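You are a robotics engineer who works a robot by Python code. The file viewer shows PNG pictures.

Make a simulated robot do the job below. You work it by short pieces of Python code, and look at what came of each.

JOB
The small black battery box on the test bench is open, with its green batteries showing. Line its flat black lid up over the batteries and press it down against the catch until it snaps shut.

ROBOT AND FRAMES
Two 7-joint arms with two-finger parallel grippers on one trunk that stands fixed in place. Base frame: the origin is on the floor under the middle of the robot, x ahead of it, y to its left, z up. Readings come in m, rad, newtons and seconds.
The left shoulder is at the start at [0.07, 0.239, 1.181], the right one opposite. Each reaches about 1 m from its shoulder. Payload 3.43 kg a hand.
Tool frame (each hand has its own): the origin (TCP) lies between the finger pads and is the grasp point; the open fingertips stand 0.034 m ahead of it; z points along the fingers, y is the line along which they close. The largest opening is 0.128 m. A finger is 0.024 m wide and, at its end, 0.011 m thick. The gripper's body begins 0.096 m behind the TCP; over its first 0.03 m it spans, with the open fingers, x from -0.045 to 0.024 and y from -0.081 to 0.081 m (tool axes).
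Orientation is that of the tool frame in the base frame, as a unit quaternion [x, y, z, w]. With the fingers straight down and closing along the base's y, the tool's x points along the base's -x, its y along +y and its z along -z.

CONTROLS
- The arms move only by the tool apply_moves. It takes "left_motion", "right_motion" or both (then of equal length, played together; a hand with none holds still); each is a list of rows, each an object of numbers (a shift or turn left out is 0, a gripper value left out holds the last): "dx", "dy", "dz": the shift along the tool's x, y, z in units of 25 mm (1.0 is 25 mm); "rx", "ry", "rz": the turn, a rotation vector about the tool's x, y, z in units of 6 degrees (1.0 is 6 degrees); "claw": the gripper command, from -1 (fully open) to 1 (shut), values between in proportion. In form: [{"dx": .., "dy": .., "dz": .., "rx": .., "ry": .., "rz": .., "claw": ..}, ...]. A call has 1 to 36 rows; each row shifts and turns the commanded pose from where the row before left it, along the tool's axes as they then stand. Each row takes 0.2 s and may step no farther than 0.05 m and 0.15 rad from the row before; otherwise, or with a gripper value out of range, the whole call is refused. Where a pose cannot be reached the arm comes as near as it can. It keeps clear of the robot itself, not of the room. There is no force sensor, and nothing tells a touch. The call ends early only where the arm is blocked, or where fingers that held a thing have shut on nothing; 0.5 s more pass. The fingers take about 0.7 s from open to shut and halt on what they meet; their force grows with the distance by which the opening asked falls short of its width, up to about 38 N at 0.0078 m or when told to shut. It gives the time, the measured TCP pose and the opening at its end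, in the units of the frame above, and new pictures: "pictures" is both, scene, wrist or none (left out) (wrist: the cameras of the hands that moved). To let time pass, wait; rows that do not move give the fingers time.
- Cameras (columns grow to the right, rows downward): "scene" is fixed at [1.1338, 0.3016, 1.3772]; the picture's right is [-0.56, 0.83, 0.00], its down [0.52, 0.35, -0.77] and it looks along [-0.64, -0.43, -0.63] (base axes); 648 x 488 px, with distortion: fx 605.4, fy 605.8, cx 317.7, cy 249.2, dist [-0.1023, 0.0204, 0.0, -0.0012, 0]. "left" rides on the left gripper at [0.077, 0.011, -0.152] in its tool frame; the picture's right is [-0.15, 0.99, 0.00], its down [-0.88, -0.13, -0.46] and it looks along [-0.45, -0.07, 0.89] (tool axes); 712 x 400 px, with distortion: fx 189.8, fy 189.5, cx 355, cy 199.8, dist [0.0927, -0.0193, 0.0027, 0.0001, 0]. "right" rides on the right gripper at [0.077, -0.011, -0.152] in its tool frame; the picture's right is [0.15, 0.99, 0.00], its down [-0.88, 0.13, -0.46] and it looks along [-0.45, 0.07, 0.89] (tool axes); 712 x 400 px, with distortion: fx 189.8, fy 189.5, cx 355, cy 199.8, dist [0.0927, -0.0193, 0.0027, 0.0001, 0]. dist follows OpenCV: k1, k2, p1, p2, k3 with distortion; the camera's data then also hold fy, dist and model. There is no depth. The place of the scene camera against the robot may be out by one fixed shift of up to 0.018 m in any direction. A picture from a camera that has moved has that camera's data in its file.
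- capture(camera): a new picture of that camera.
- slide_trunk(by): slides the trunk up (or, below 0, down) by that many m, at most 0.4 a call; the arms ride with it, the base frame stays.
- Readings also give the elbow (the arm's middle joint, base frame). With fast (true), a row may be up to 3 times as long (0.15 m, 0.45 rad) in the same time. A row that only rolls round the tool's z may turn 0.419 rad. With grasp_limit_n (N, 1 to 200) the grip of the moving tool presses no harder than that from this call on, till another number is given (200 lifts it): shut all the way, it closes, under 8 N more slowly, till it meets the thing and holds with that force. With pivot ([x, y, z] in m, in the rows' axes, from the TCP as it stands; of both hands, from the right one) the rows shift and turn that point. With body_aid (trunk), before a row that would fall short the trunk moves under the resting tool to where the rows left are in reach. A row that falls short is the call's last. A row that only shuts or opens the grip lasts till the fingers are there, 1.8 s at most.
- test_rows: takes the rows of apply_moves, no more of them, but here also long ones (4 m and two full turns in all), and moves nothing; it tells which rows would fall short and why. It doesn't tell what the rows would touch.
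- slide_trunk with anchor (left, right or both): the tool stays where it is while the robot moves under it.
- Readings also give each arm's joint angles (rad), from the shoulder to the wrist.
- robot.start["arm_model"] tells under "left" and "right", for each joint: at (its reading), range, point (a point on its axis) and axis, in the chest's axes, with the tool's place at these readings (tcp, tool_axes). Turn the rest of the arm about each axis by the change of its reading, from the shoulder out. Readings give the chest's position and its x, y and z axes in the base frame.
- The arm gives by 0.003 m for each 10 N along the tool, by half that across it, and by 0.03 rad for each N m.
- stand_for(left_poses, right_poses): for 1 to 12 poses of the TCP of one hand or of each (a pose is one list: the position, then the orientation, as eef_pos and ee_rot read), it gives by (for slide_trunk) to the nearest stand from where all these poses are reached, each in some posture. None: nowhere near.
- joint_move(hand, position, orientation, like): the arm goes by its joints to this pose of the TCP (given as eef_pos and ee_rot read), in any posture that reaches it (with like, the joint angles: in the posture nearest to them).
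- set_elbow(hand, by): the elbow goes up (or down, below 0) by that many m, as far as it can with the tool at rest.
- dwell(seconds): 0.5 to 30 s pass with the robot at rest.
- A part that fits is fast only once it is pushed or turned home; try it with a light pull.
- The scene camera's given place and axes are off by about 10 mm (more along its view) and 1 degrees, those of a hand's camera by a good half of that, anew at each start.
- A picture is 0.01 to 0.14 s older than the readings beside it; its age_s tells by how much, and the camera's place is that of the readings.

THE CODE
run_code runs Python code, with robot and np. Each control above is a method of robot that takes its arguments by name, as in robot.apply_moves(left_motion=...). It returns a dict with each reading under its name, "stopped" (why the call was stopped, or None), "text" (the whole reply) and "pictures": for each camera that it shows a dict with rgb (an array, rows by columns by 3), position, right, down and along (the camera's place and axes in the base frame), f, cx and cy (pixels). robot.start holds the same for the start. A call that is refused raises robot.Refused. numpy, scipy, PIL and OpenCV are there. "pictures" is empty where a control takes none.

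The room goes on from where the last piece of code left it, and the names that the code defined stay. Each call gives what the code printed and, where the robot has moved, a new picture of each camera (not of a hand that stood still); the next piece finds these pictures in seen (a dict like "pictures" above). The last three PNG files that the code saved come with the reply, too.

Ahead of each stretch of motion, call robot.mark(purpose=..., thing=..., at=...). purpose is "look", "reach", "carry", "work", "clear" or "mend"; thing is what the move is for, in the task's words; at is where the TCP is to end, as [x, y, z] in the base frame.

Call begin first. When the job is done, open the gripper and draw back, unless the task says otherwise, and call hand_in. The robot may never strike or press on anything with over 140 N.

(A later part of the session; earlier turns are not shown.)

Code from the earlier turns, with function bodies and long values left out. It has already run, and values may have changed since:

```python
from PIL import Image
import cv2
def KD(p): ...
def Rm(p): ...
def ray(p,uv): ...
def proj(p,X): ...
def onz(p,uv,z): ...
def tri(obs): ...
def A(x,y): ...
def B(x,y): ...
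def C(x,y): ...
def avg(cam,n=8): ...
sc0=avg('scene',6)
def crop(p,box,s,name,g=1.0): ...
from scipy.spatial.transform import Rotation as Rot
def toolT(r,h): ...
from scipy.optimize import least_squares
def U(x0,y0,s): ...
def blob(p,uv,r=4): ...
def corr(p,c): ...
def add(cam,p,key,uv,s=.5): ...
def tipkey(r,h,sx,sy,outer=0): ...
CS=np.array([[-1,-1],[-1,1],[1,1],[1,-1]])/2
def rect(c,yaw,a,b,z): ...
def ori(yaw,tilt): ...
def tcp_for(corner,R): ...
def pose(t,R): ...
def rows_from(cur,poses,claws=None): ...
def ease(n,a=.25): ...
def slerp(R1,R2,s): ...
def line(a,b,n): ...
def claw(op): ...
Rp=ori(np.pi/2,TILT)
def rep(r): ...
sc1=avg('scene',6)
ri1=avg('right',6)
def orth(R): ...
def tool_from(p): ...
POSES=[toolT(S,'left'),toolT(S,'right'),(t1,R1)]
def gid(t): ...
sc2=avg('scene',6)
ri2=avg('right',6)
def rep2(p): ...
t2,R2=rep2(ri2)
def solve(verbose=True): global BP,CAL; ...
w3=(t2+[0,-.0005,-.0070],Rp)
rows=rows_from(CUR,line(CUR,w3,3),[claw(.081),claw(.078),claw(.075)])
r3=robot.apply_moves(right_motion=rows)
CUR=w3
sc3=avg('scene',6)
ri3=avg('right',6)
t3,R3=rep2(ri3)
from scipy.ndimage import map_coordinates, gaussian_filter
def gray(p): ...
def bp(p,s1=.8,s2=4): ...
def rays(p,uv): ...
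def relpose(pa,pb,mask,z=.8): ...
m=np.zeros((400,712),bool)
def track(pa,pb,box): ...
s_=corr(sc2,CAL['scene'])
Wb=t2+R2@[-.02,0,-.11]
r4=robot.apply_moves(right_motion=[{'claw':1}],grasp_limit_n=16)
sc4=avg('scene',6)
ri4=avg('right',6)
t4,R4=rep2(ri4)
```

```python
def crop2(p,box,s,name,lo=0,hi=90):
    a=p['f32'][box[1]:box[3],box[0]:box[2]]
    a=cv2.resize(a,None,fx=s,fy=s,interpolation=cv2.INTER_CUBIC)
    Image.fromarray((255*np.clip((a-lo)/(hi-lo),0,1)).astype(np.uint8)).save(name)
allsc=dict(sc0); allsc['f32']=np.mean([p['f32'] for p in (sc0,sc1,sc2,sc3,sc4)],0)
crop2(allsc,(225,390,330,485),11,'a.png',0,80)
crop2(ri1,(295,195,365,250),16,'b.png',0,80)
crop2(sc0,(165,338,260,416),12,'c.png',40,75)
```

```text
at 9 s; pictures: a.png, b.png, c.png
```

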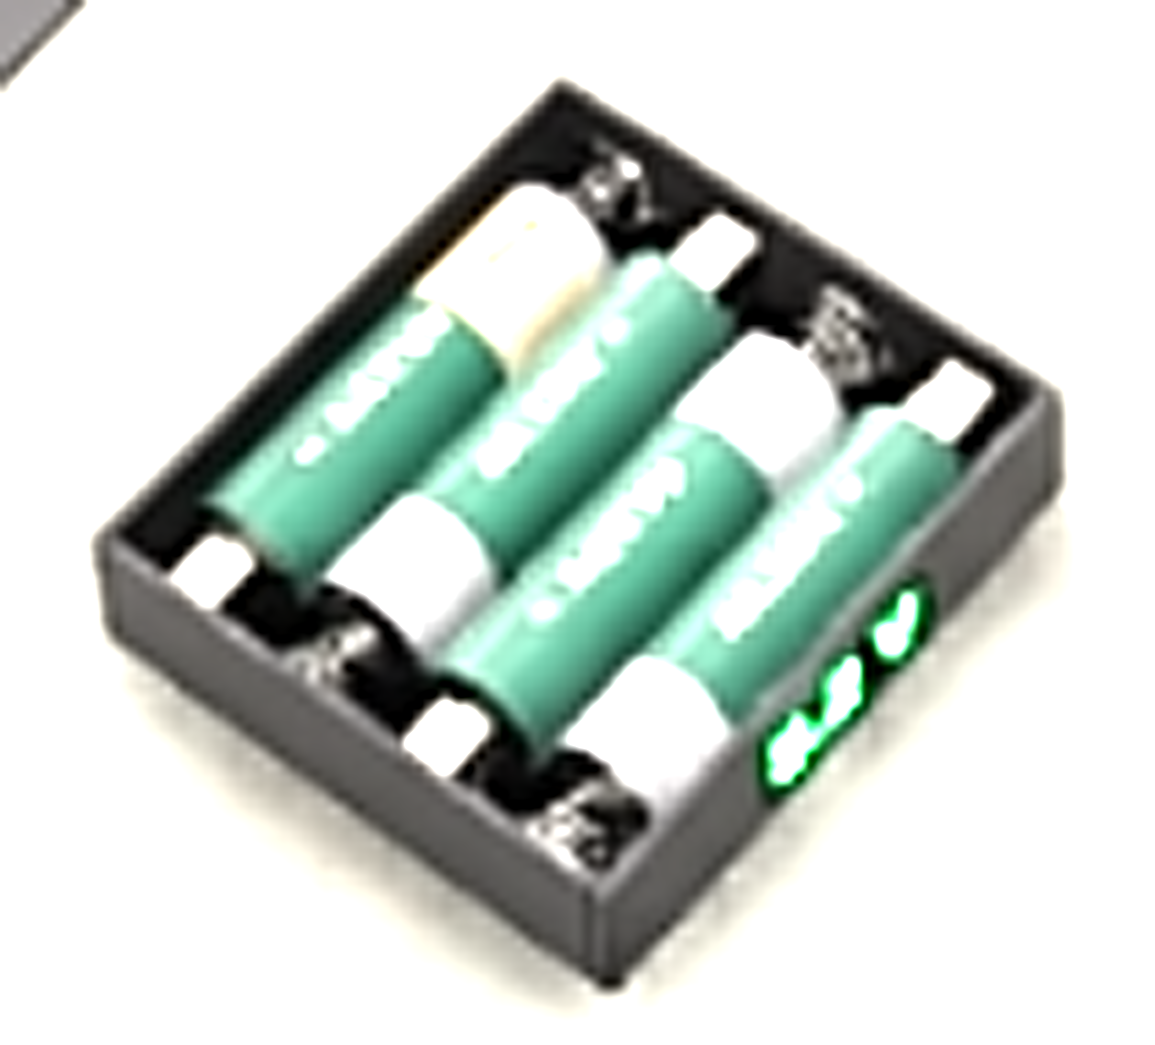

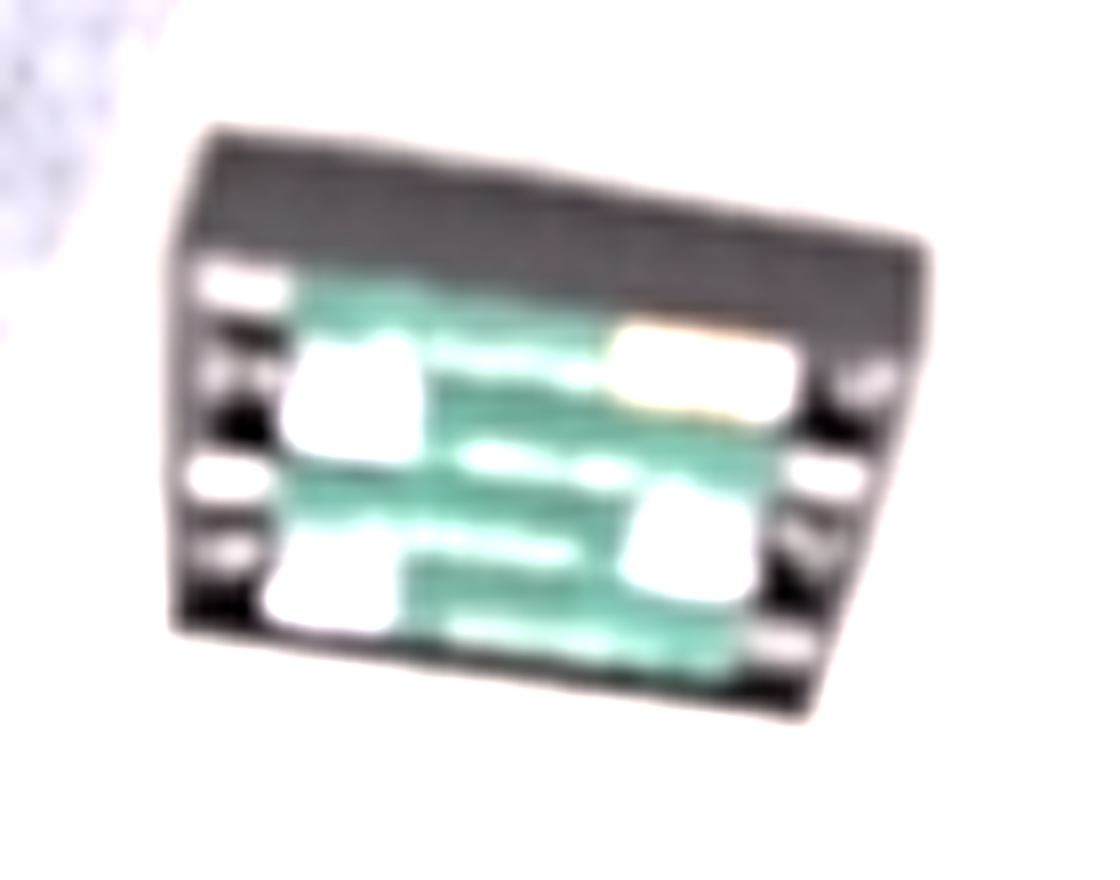

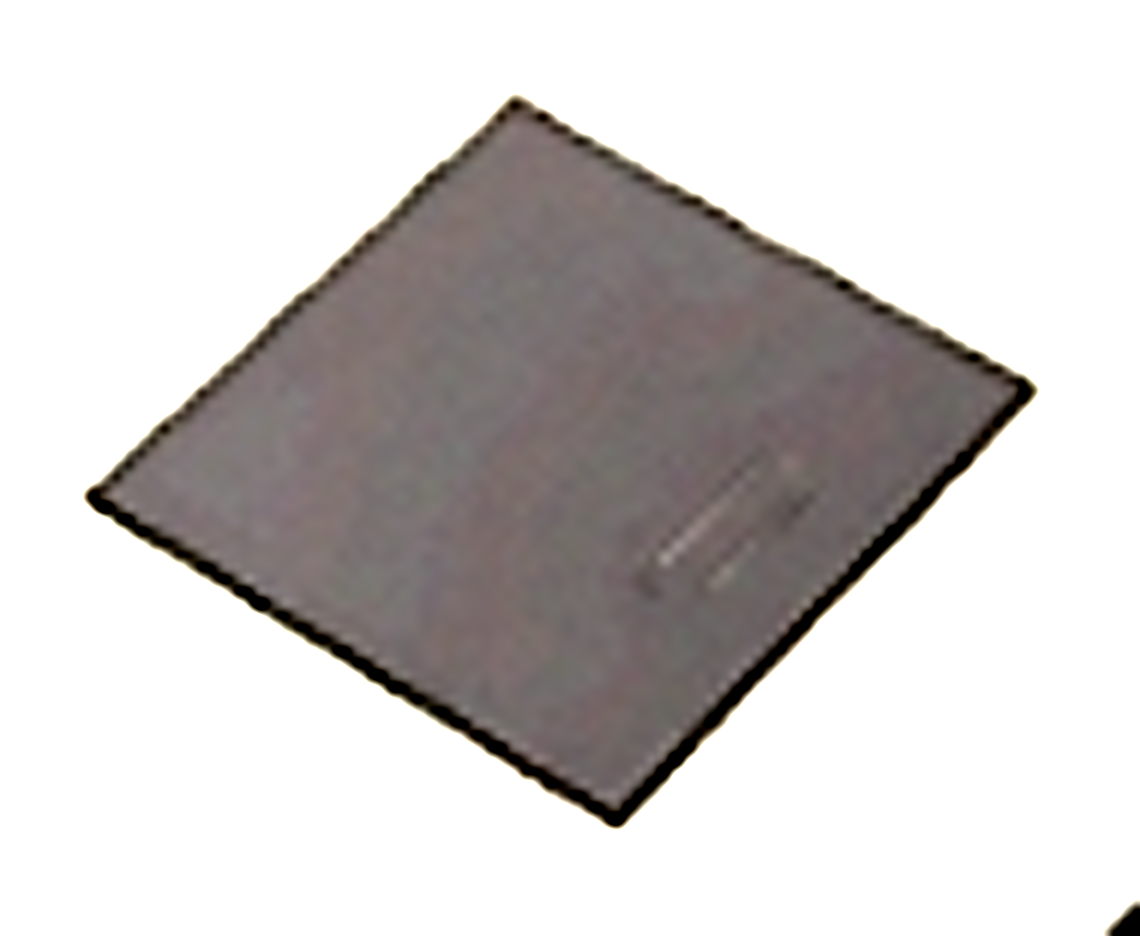

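```python
LIDC=np.array([.8006,-.0812,.7997]); BOXC=np.array([.8294,.0419,.816]); DY=-.0568-np.pi/2-.0006
Rz=lambda a:Rot.from_euler('z',a).as_matrix()
CUR=(t4,R4); off=t4-LIDC
final=(BOXC+Rz(DY)@off,Rz(DY)@R4)
robot.mark(purpose='carry',thing='flat black lid',at=[float(v) for v in final[0]])
w=(t4+[0,.002,.022],R4)
r5=robot.apply_moves(right_motion=rows_from(CUR,line(CUR,w,4))); CUR=w; rep(r5)
sc5=avg('scene',6);ri5=avg('right',6)
t5,R5=rep2(ri5)
crop(ri5,(280,130,430,230),8,'a.png',0.7)
crop(sc5,(150,310,280,420),9,'b.png',0.7)
```

```text
None t 10.2 pos [ 0.7989 -0.0788  0.8572] err [-0.0024  0.0003 -0.001 ] rot err [-0.0019  0.0019  0.    ] open 0.0652 corner [ 0.7987 -0.0796  0.8212] [1.353, 0.202, -1.299, 0.757, 1.534, -1.41, -1.066]
cam-based [ 0.8    -0.0793  0.8569] err [-0.0013 -0.0001 -0.0012] [-0.002   0.0003 -0.0007] corner [ 0.7999 -0.0801  0.8209]
at 10 s; pictures: scene, right, a.png, b.png
```

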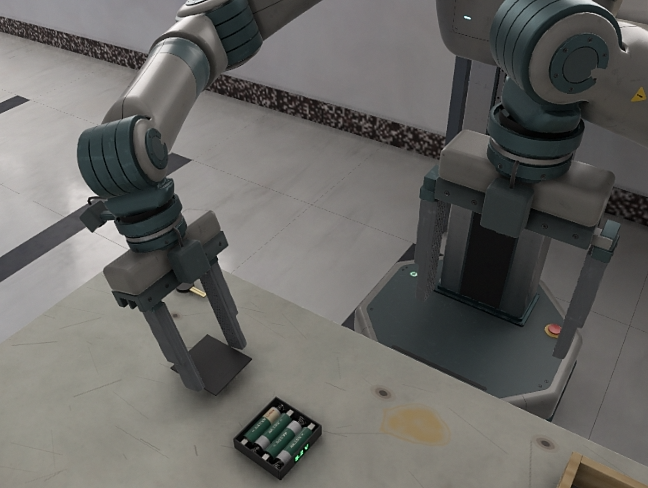

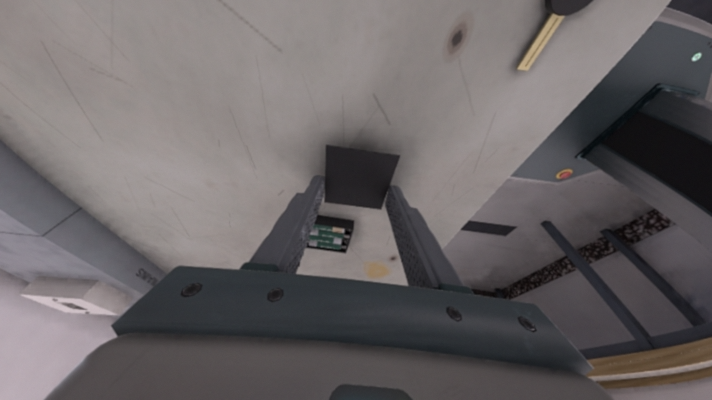

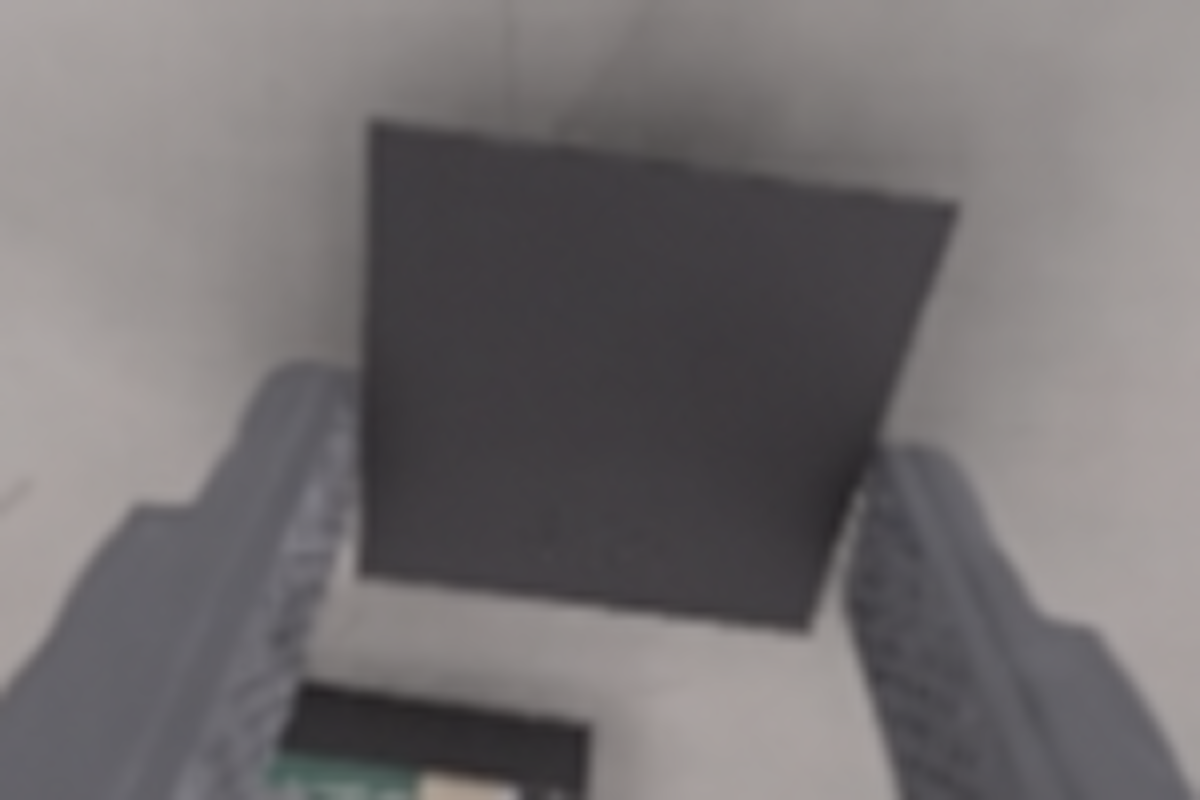

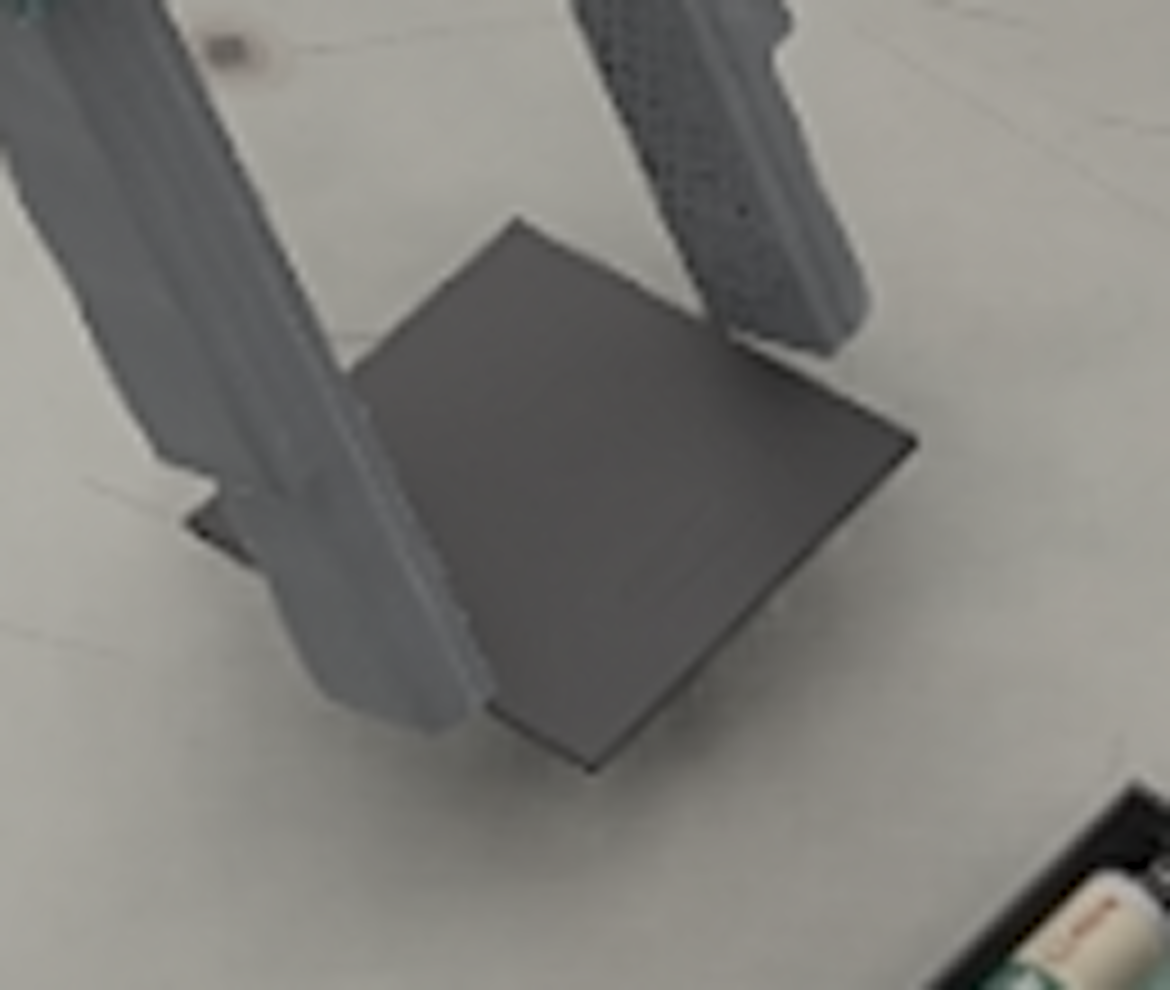

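```python
CUR=(t5,R5)
LT=R4.T@(LIDC-t4) # lid underside centre in the tool frame
c0=t5+R5@LT; c1=BOXC+[0,0,.014]
path=[]
for s in ease(16):
    R=slerp(R5,final[1],s); c=c0+(c1-c0)*s; c[2]+=.02*np.sin(np.pi*s)**.7 if 0<s<.9999 else 0
    path.append((c-R@LT,R))
rows=rows_from(CUR,path)
tr=robot.test_rows(right_motion=rows)['text']; print(tr)
if tr.startswith('every row'):
    r6=robot.apply_moves(right_motion=rows); CUR=path[-1]; rep(r6)
    sc6=avg('scene',6);ri6=avg('right',6)
    t6,R6=rep2(ri6)
    crop(ri6,(280,110,430,230),8,'a.png',0.7)
    crop(sc6,(215,365,345,488),8,'b.png',0.6)
```

```text
every row is in reach
None t 13.9 pos [0.8298 0.042  0.8672] err [0.0004 0.0008 0.0007] rot err [-0.0017 -0.0048  0.0016] open 0.0652 corner [0.8292 0.0421 0.8311] [1.388, -0.087, -1.396, 0.705, 1.061, -1.335, 0.869]
cam-based [0.8286 0.0409 0.8677] err [-0.0008 -0.0003  0.0013] [-0.0027 -0.0048 -0.0006] corner [0.828  0.0409 0.8317]
at 14 s; pictures: scene, right, a.png, b.png
```

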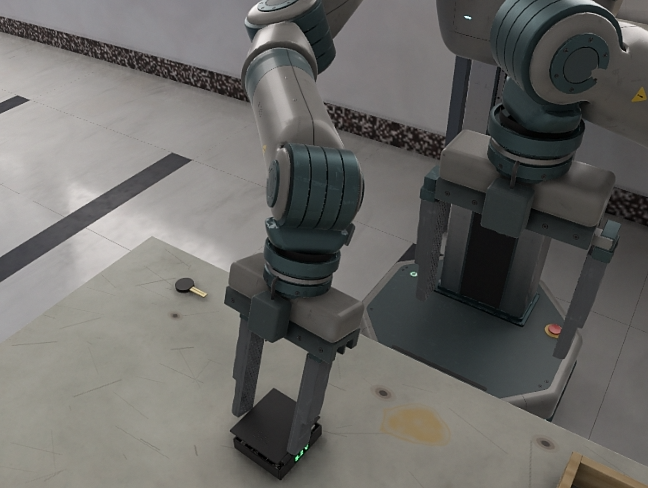

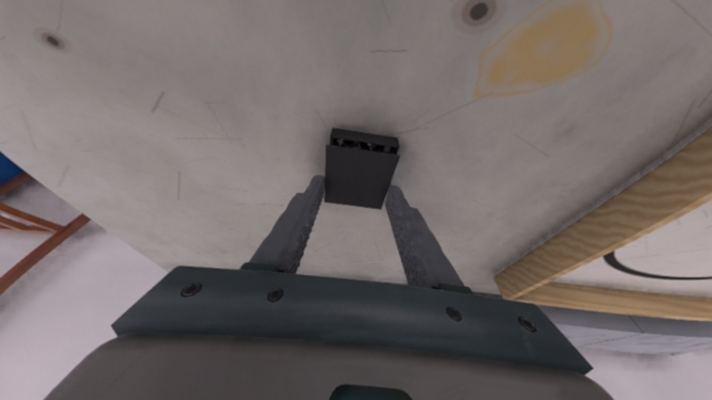

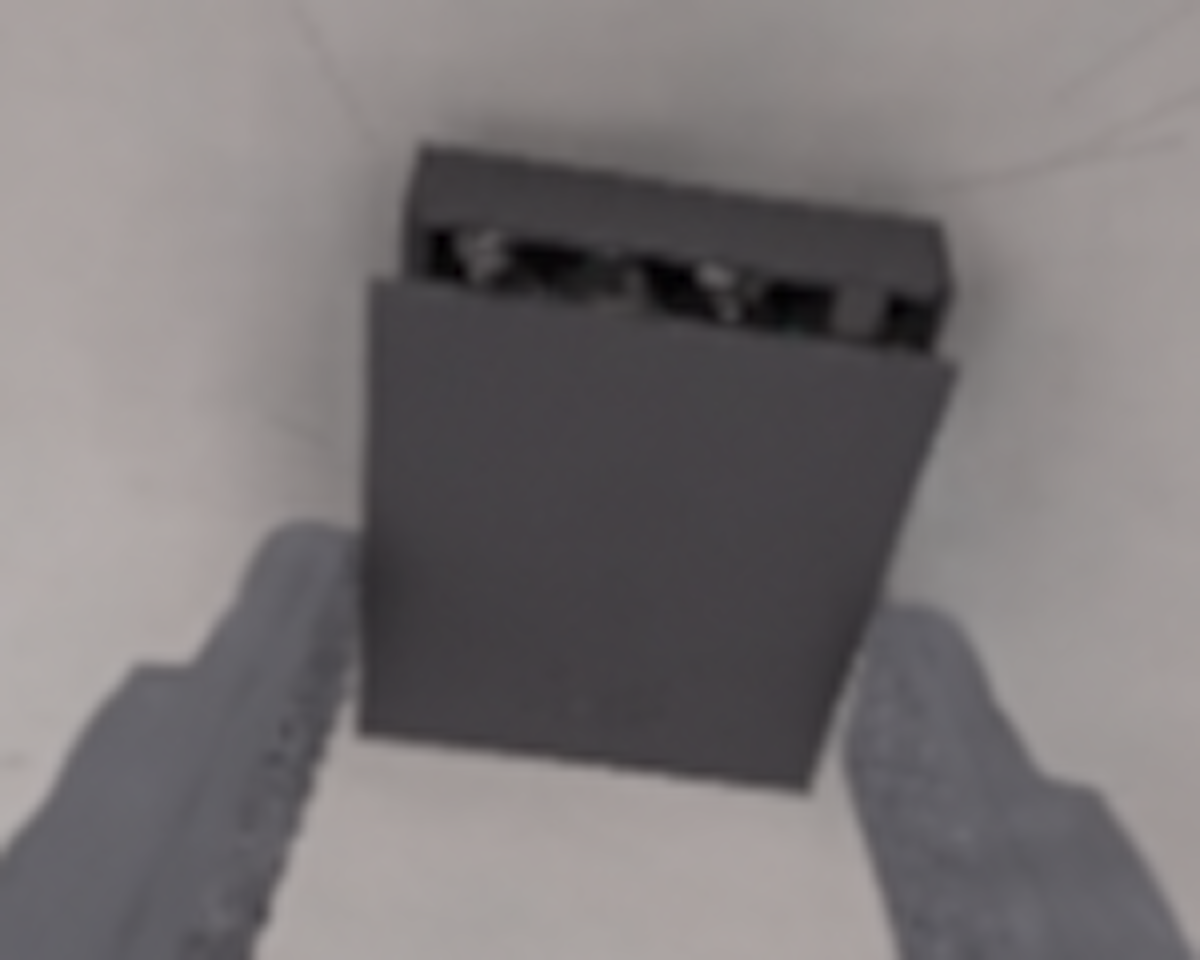

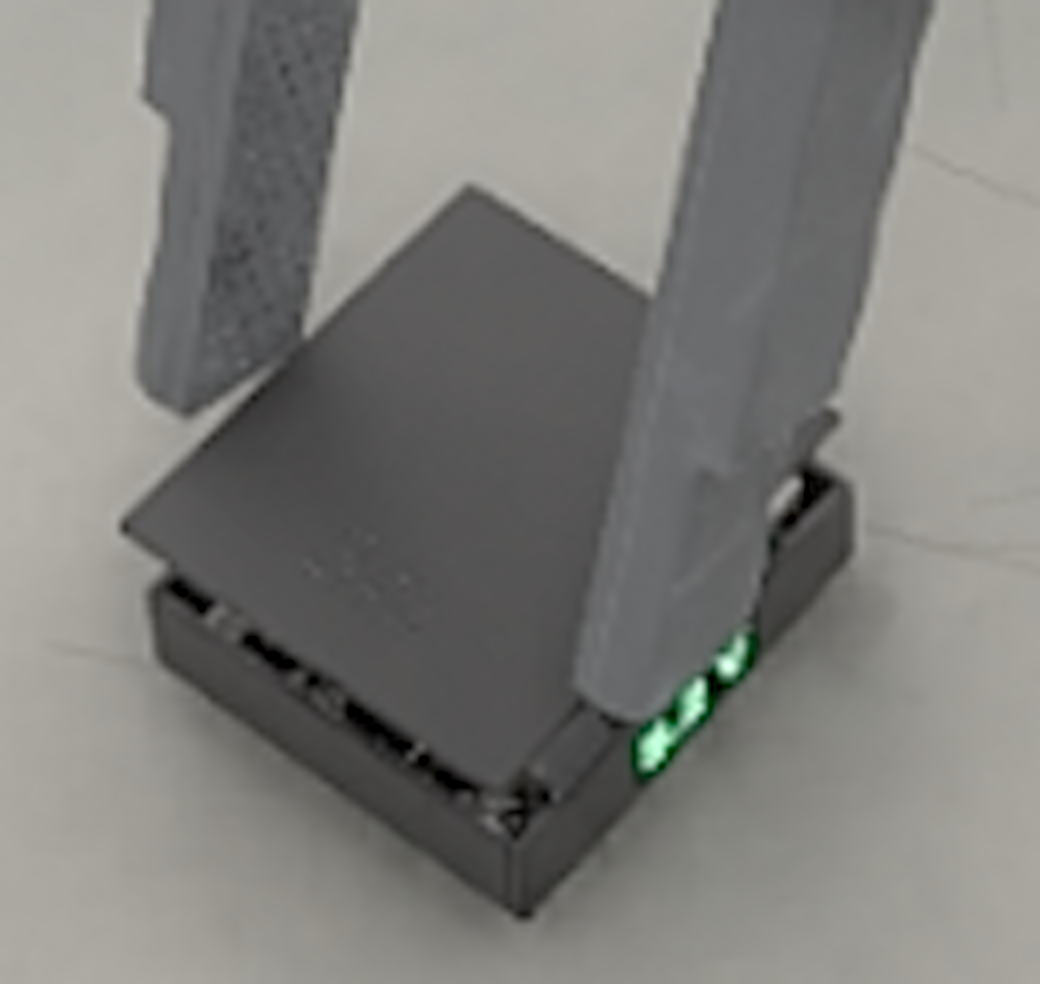

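```python
POSES.append((t6,R6))
u=U(280,110,8); us=U(215,365,8)
add('right',ri6,('boxb',0),u(418,142),.4);add('right',ri6,('boxb',1),u(943,219),.4)
add('right',ri6,('box',0),u(403,210),.8);add('right',ri6,('box',1),u(954,286),.8)
add('right',ri6,('b','s1'),blob(ri6,(478,11),9),.5);add('right',ri6,('b','s3'),blob(ri6,(52,40),9),.5)
add('scene',sc6,('tip',t6,R6,-1,-1,0,.0652),us(186,418),.6);add('scene',sc6,('tip',t6,R6,-1,1,0,.0652),us(574,689),.7)
X=solve()
def campose(p,e,t):
    q=corr(p,CAL['right']); D=Rot.from_rotvec(e[3:6]).as_matrix()
    q['position']=t+e[:3]+D@(q['position']-t); q['right'],q['down'],q['along']=(D@Rm(q)).T; return q
h=campose(ri6,X[-7:],t6); s_=corr(sc6,CAL['scene'])
TH=.0015
def lidpts(x,top=True):
    return x[:3]+np.c_[CS*[.0717,.0656],np.full(4,TH if top else 0)]@Rot.from_rotvec(x[3:]).as_matrix().T
ob=[(h,0,False,u(369,277)),(h,1,False,u(962,363)),(h,2,True,u(810,795)),(h,3,True,u(356,736)),
    (s_,0,True,us(469,181)),(s_,1,True,us(841,413)),(s_,3,True,us(117,523)),(s_,2,True,us(497,782))]
f=lambda x:np.r_[np.concatenate([(proj(p,lidpts(x,tp)[i])[0]-uv)/.4 for p,i,tp,uv in ob]),x[3:5]/.01]
s=least_squares(f,[.829,.042,.83,0,0,-.05]); print(s.x,s.fun)
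print('box',X[25:28],X[18]+X[30]); L6=s.x
```

```text
scene [ 0.0055 -0.0091  0.0122  0.0074 -0.0078  0.0076] +- [0.0023 0.0021 0.0015 0.0029 0.0031 0.0016]
left [0.0027 0.002  0.009  0.0005 0.0044 0.0077] +- [0.0008 0.001  0.0012 0.0045 0.0032 0.0026]
right [-0.0001 -0.0065  0.0031 -0.0053 -0.0026 -0.0007] +- [0.0005 0.0006 0.0007 0.0024 0.0019 0.0019]
zb [0.7998] +- [0.0007]
lid [ 0.8002 -0.0811  0.0014  0.0657  0.0716  0.0012] +- [0.0004 0.0004 0.0033 0.0003 0.0005 0.0004]
box [ 0.8292  0.042  -0.0543  0.0714  0.0651  0.0163] +- [0.0004 0.0004 0.0042 0.0004 0.0004 0.0004]
tip [-0.0003  0.0006  0.0001] +- [0.0001 0.0002 0.0005]
gap [-0.0002] +- [0.0006]
[[-0.0001 -0.0007  0.0004 -0.0003  0.0001  0.0002 -0.    ]
 [-0.0001  0.0001  0.0006  0.0011 -0.0001 -0.      0.    ]
 [-0.0002  0.0008 -0.0001  0.      0.      0.0002  0.0001]
 [-0.0001 -0.     -0.0004  0.0003  0.0001 -0.0003  0.0001]
 [ 0.0006 -0.0001 -0.0004 -0.0008 -0.0001 -0.0002  0.0002]]
rms 0.43593847820056114
[ 0.8301  0.0407  0.831   0.0046 -0.0055 -0.0549] [ 0.0465 -0.4224 -0.8638  0.1527 -0.1768  0.4286 -0.1213  0.2791  0.2927
 -0.4285  0.3006 -0.6127  0.3832 -0.2502  0.278   1.5593  0.4556 -0.5536]
box [ 0.8292  0.042  -0.0543] 0.8161455341516411
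at 14 s; pictures: none, as the robot has not moved
```

```python
def shift(d,rv=(0,0,0),n=3,claws=None,**kw):
    global CUR
    t,R=CUR; c=t+R@LT; R2=Rot.from_rotvec(rv).as_matrix()@R; w=(c+np.array(d)-R2@LT,R2)
    r=robot.apply_moves(right_motion=rows_from(CUR,line(CUR,w,n),claws),**kw); CUR=w; rep(r); return r
def look():
    s=avg('scene',6);h=avg('right',6); rep2(h)
    crop(h,(280,110,430,230),8,'a.png',0.7); crop(s,(215,365,345,488),8,'b.png',0.6); return s,h
r7=shift([-.0009,.0013,-.0125],(0,.005,.0005),4)
sc7,ri7=look()
```

```text
None t 15.7 pos [0.8288 0.0443 0.8536] err [ 0.0001  0.0018 -0.0004] rot err [-0.0013 -0.0079 -0.0009] open 0.0652 corner [0.8282 0.0444 0.8176] [1.37, -0.099, -1.398, 0.684, 1.051, -1.318, 0.866]
cam-based [0.8282 0.0433 0.8543] err [-0.0005  0.0008  0.0004] [-0.0015 -0.0088 -0.0026] corner [0.8276 0.0434 0.8183]
at 16 s; pictures: scene, right, a.png, b.png
```

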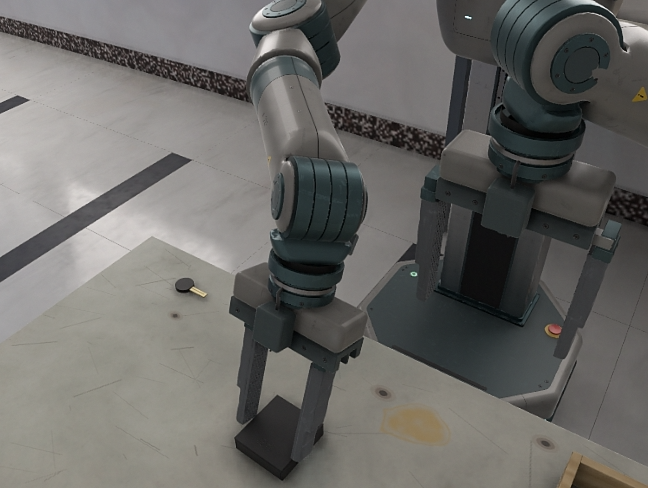

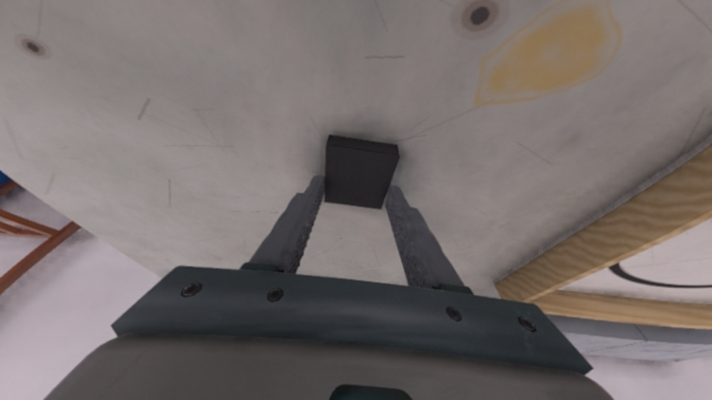

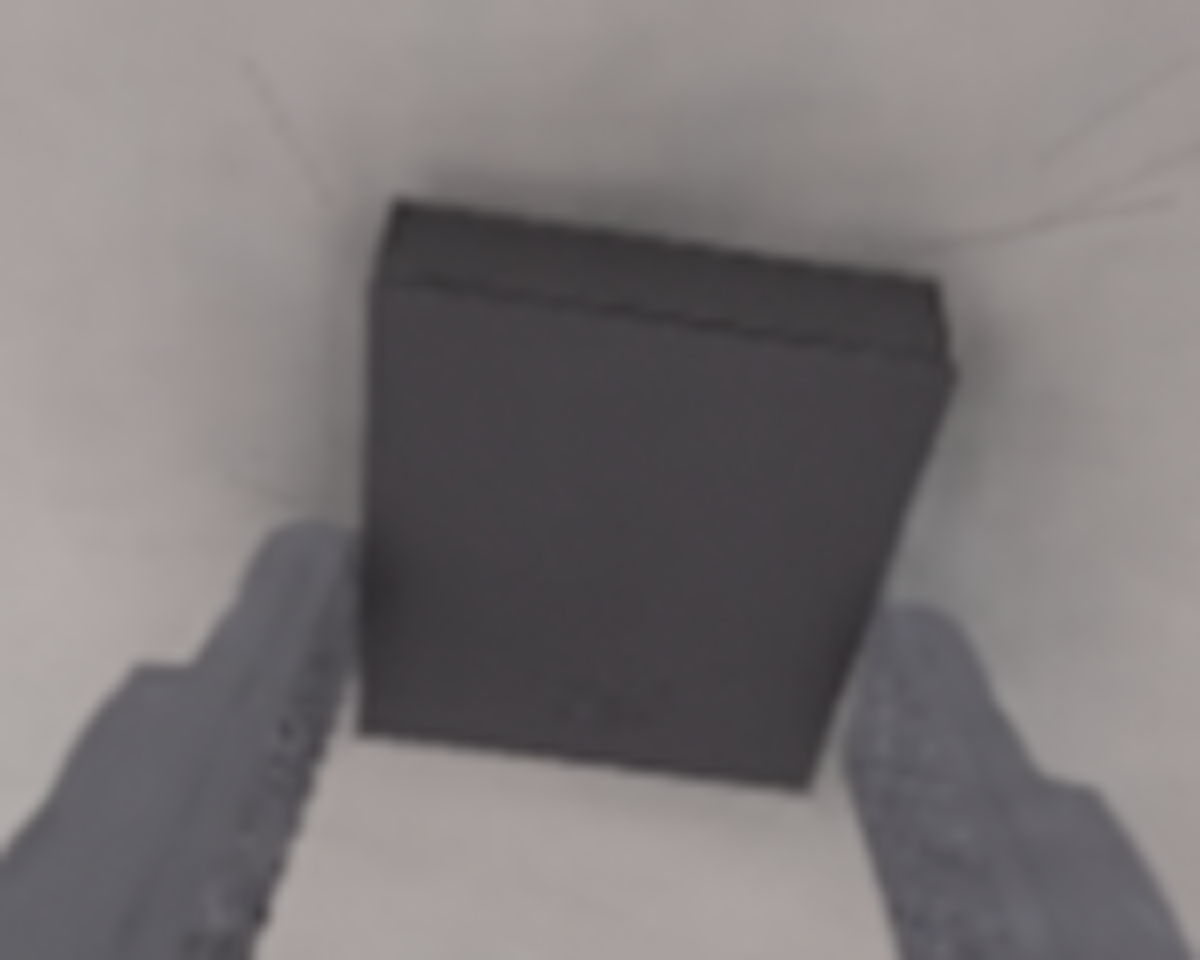

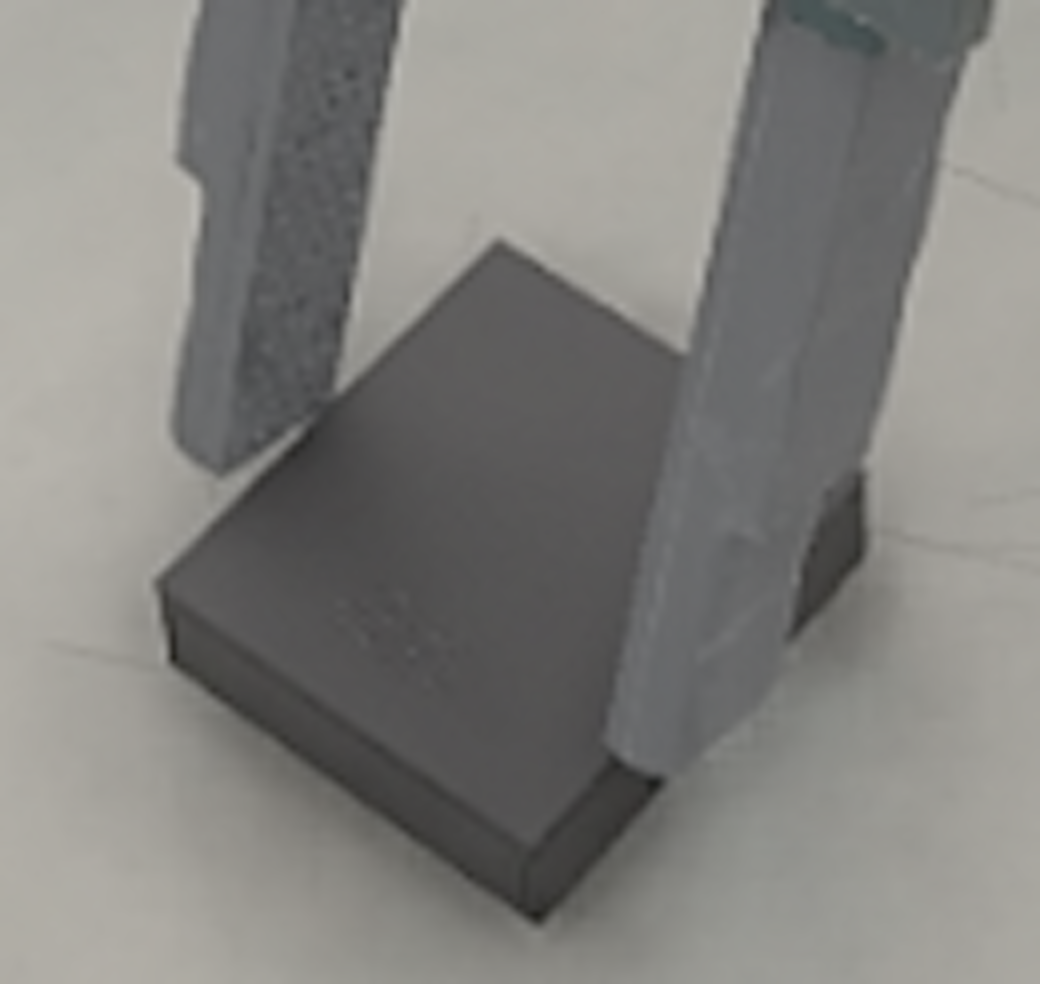

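```python
t7,R7=tool_from(ri7)
def fitpair(hp,sp,lid_h,lid_s,box_h,box_s,stains):
    t,R=tool_from(hp); s_=corr(sp,CAL['scene'])
    def f(x):
        h=campose(hp,x[9:15],t); Bb=rect(x[6:8],x[8],X[28],X[29],X[18]); r=[]
        for p,o in ((h,lid_h),(s_,lid_s)):
            for i,tp,uv in o: r.append((proj(p,lidpts(x[:6],tp)[i])[0]-uv)/.4)
        for p,o in ((h,box_h),(s_,box_s)):
            for i,uv in o: r.append((proj(p,Bb[i])[0]-uv)/.4)
        for n,uv in stains: r.append((proj(h,BP[n])[0]-blob(hp,uv,9))/.4)
        return np.r_[np.concatenate(r),x[3:5]/.01,x[9:12]/.0007,x[12:15]/.002]
    s=least_squares(f,np.r_[.829,.042,.82,0,0,-.05,.829,.042,-.05,np.zeros(6)],x_scale=.001)
    print('lid',s.x[:6],'box',s.x[6:9],'pose',s.x[9:],'rms',np.sqrt((s.fun**2).mean())); return s.x
LH=[(0,False,u(369,277)),(1,False,u(962,363)),(2,True,u(810,795)),(3,True,u(356,736))]
F6=fitpair(ri6,sc6,LH,[(0,True,us(469,181)),(1,True,us(841,413)),(3,True,us(117,523))],[(0,u(418,142)),(1,u(943,219))],[(1,us(856,550)),(2,us(523,922)),(3,us(156,661))],[('s1',(478,11)),('s3',(52,40))])
F7=fitpair(ri7,sc7,LH,[(0,True,us(499,236)),(1,True,us(869,470)),(3,True,us(152,581)),(2,True,us(529,842))],[(0,u(393,197)),(1,u(940,280))],[(1,us(868,554)),(2,us(538,928)),(3,us(169,664))],[('s1',(480,15)),('s3',(32,46))])
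crop2(sc7,(225,385,335,485),10,'a.png',10,90)
crop2(ri7,(315,125,410,215),11,'b.png',10,70)
```

```text
lid [ 0.8303  0.0407  0.8309  0.0007 -0.0022 -0.0556] box [ 0.8292  0.042  -0.0534] pose [ 0.0006 -0.0002 -0.0002 -0.0003 -0.0002 -0.0001] rms 0.3439887198644513
lid [ 0.8286  0.0438  0.8186  0.0018 -0.0007 -0.0562] box [ 0.8287  0.0438 -0.0544] pose [-0.0004  0.0004  0.0006 -0.0016  0.0007  0.0007] rms 0.4278114825602326
at 16 s; pictures: a.png, b.png
```

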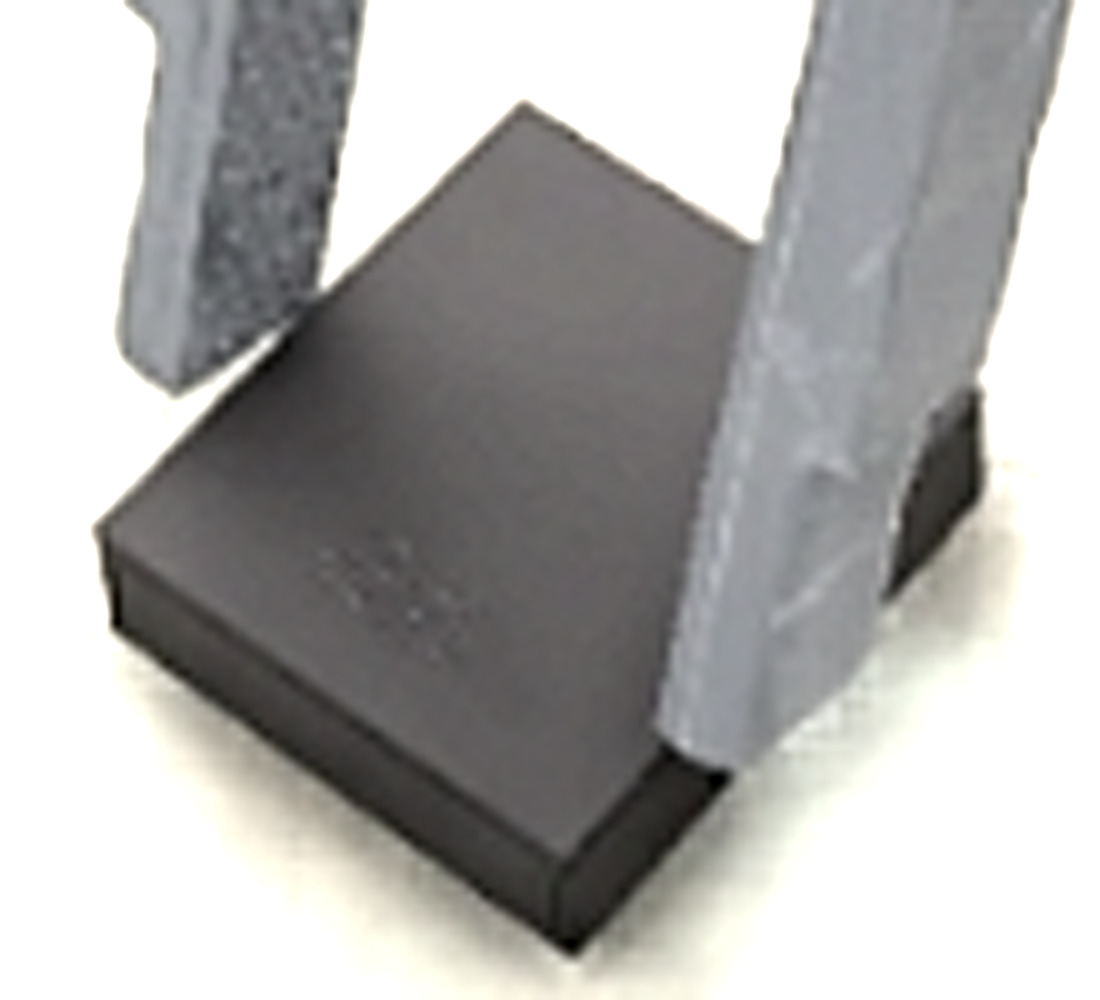

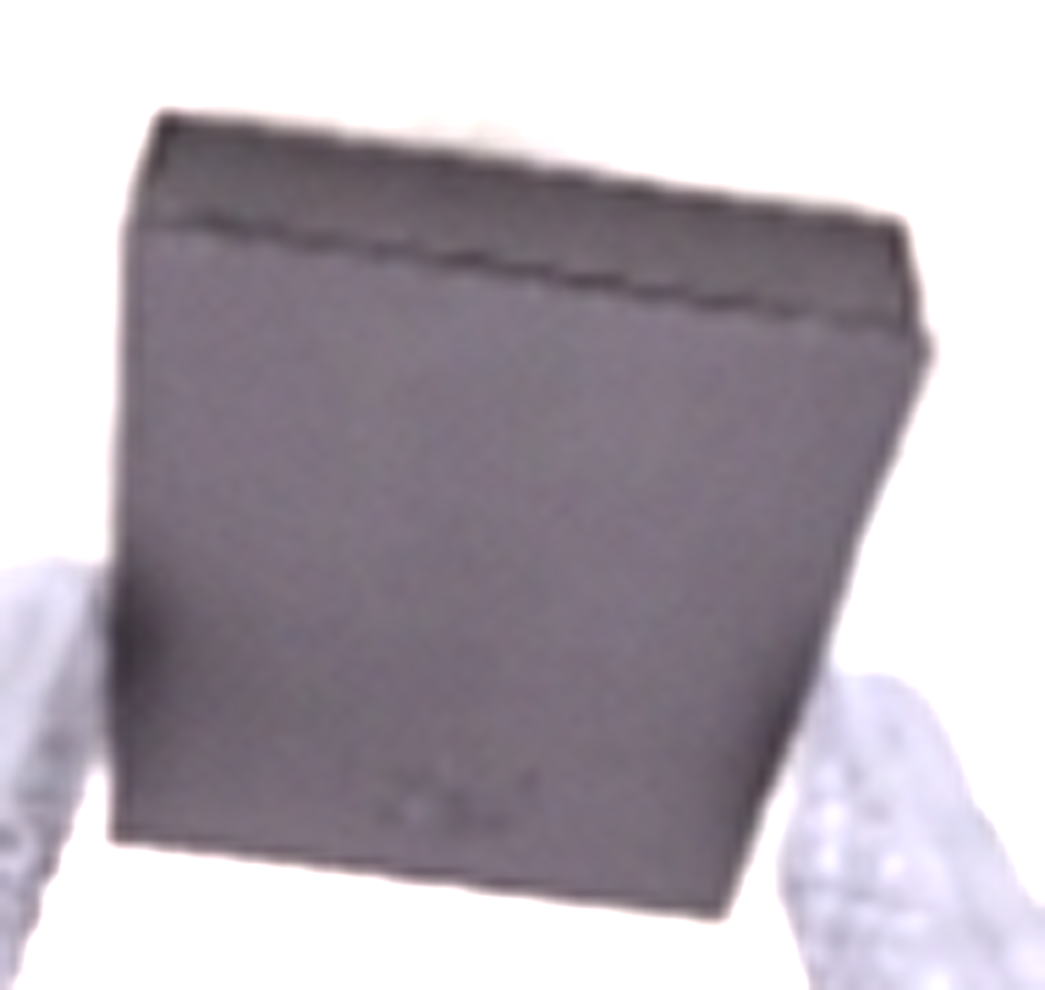

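```python
robot.mark(purpose='work',thing='flat black lid',at=[float(v) for v in t7+[0,0,-.0025]])
r8=shift([0,0,-.0065],n=4,grasp_limit_n=28)
sc8,ri8=look()
m=np.zeros((400,712),bool); m[5:125,60:640]=1; m[125:200,100:290]=1
print(relpose(ri7,ri8,m))
crop2(ri8,(315,125,410,215),11,'c.png',10,70)
```

```text
None t 16.9 pos [0.8289 0.0443 0.8535] err [0.0002 0.0018 0.006 ] rot err [-0.0013 -0.0079 -0.0009] open 0.0651 corner [0.8283 0.0444 0.8175] [1.368, -0.108, -1.395, 0.663, 1.051, -1.311, 0.853]
cam-based [0.8279 0.0436 0.8528] err [-0.0008  0.0011  0.0053] [-0.0033 -0.0096 -0.0014] corner [0.8273 0.0436 0.8168]
(array([-0.0003,  0.0002, -0.0015, -0.0018, -0.0008,  0.0012]), array([ 0.0003, -0.0001, -0.0014, -0.0002, -0.0003,  0.0001]))
at 17 s; pictures: scene, a.png, b.png, c.png
```

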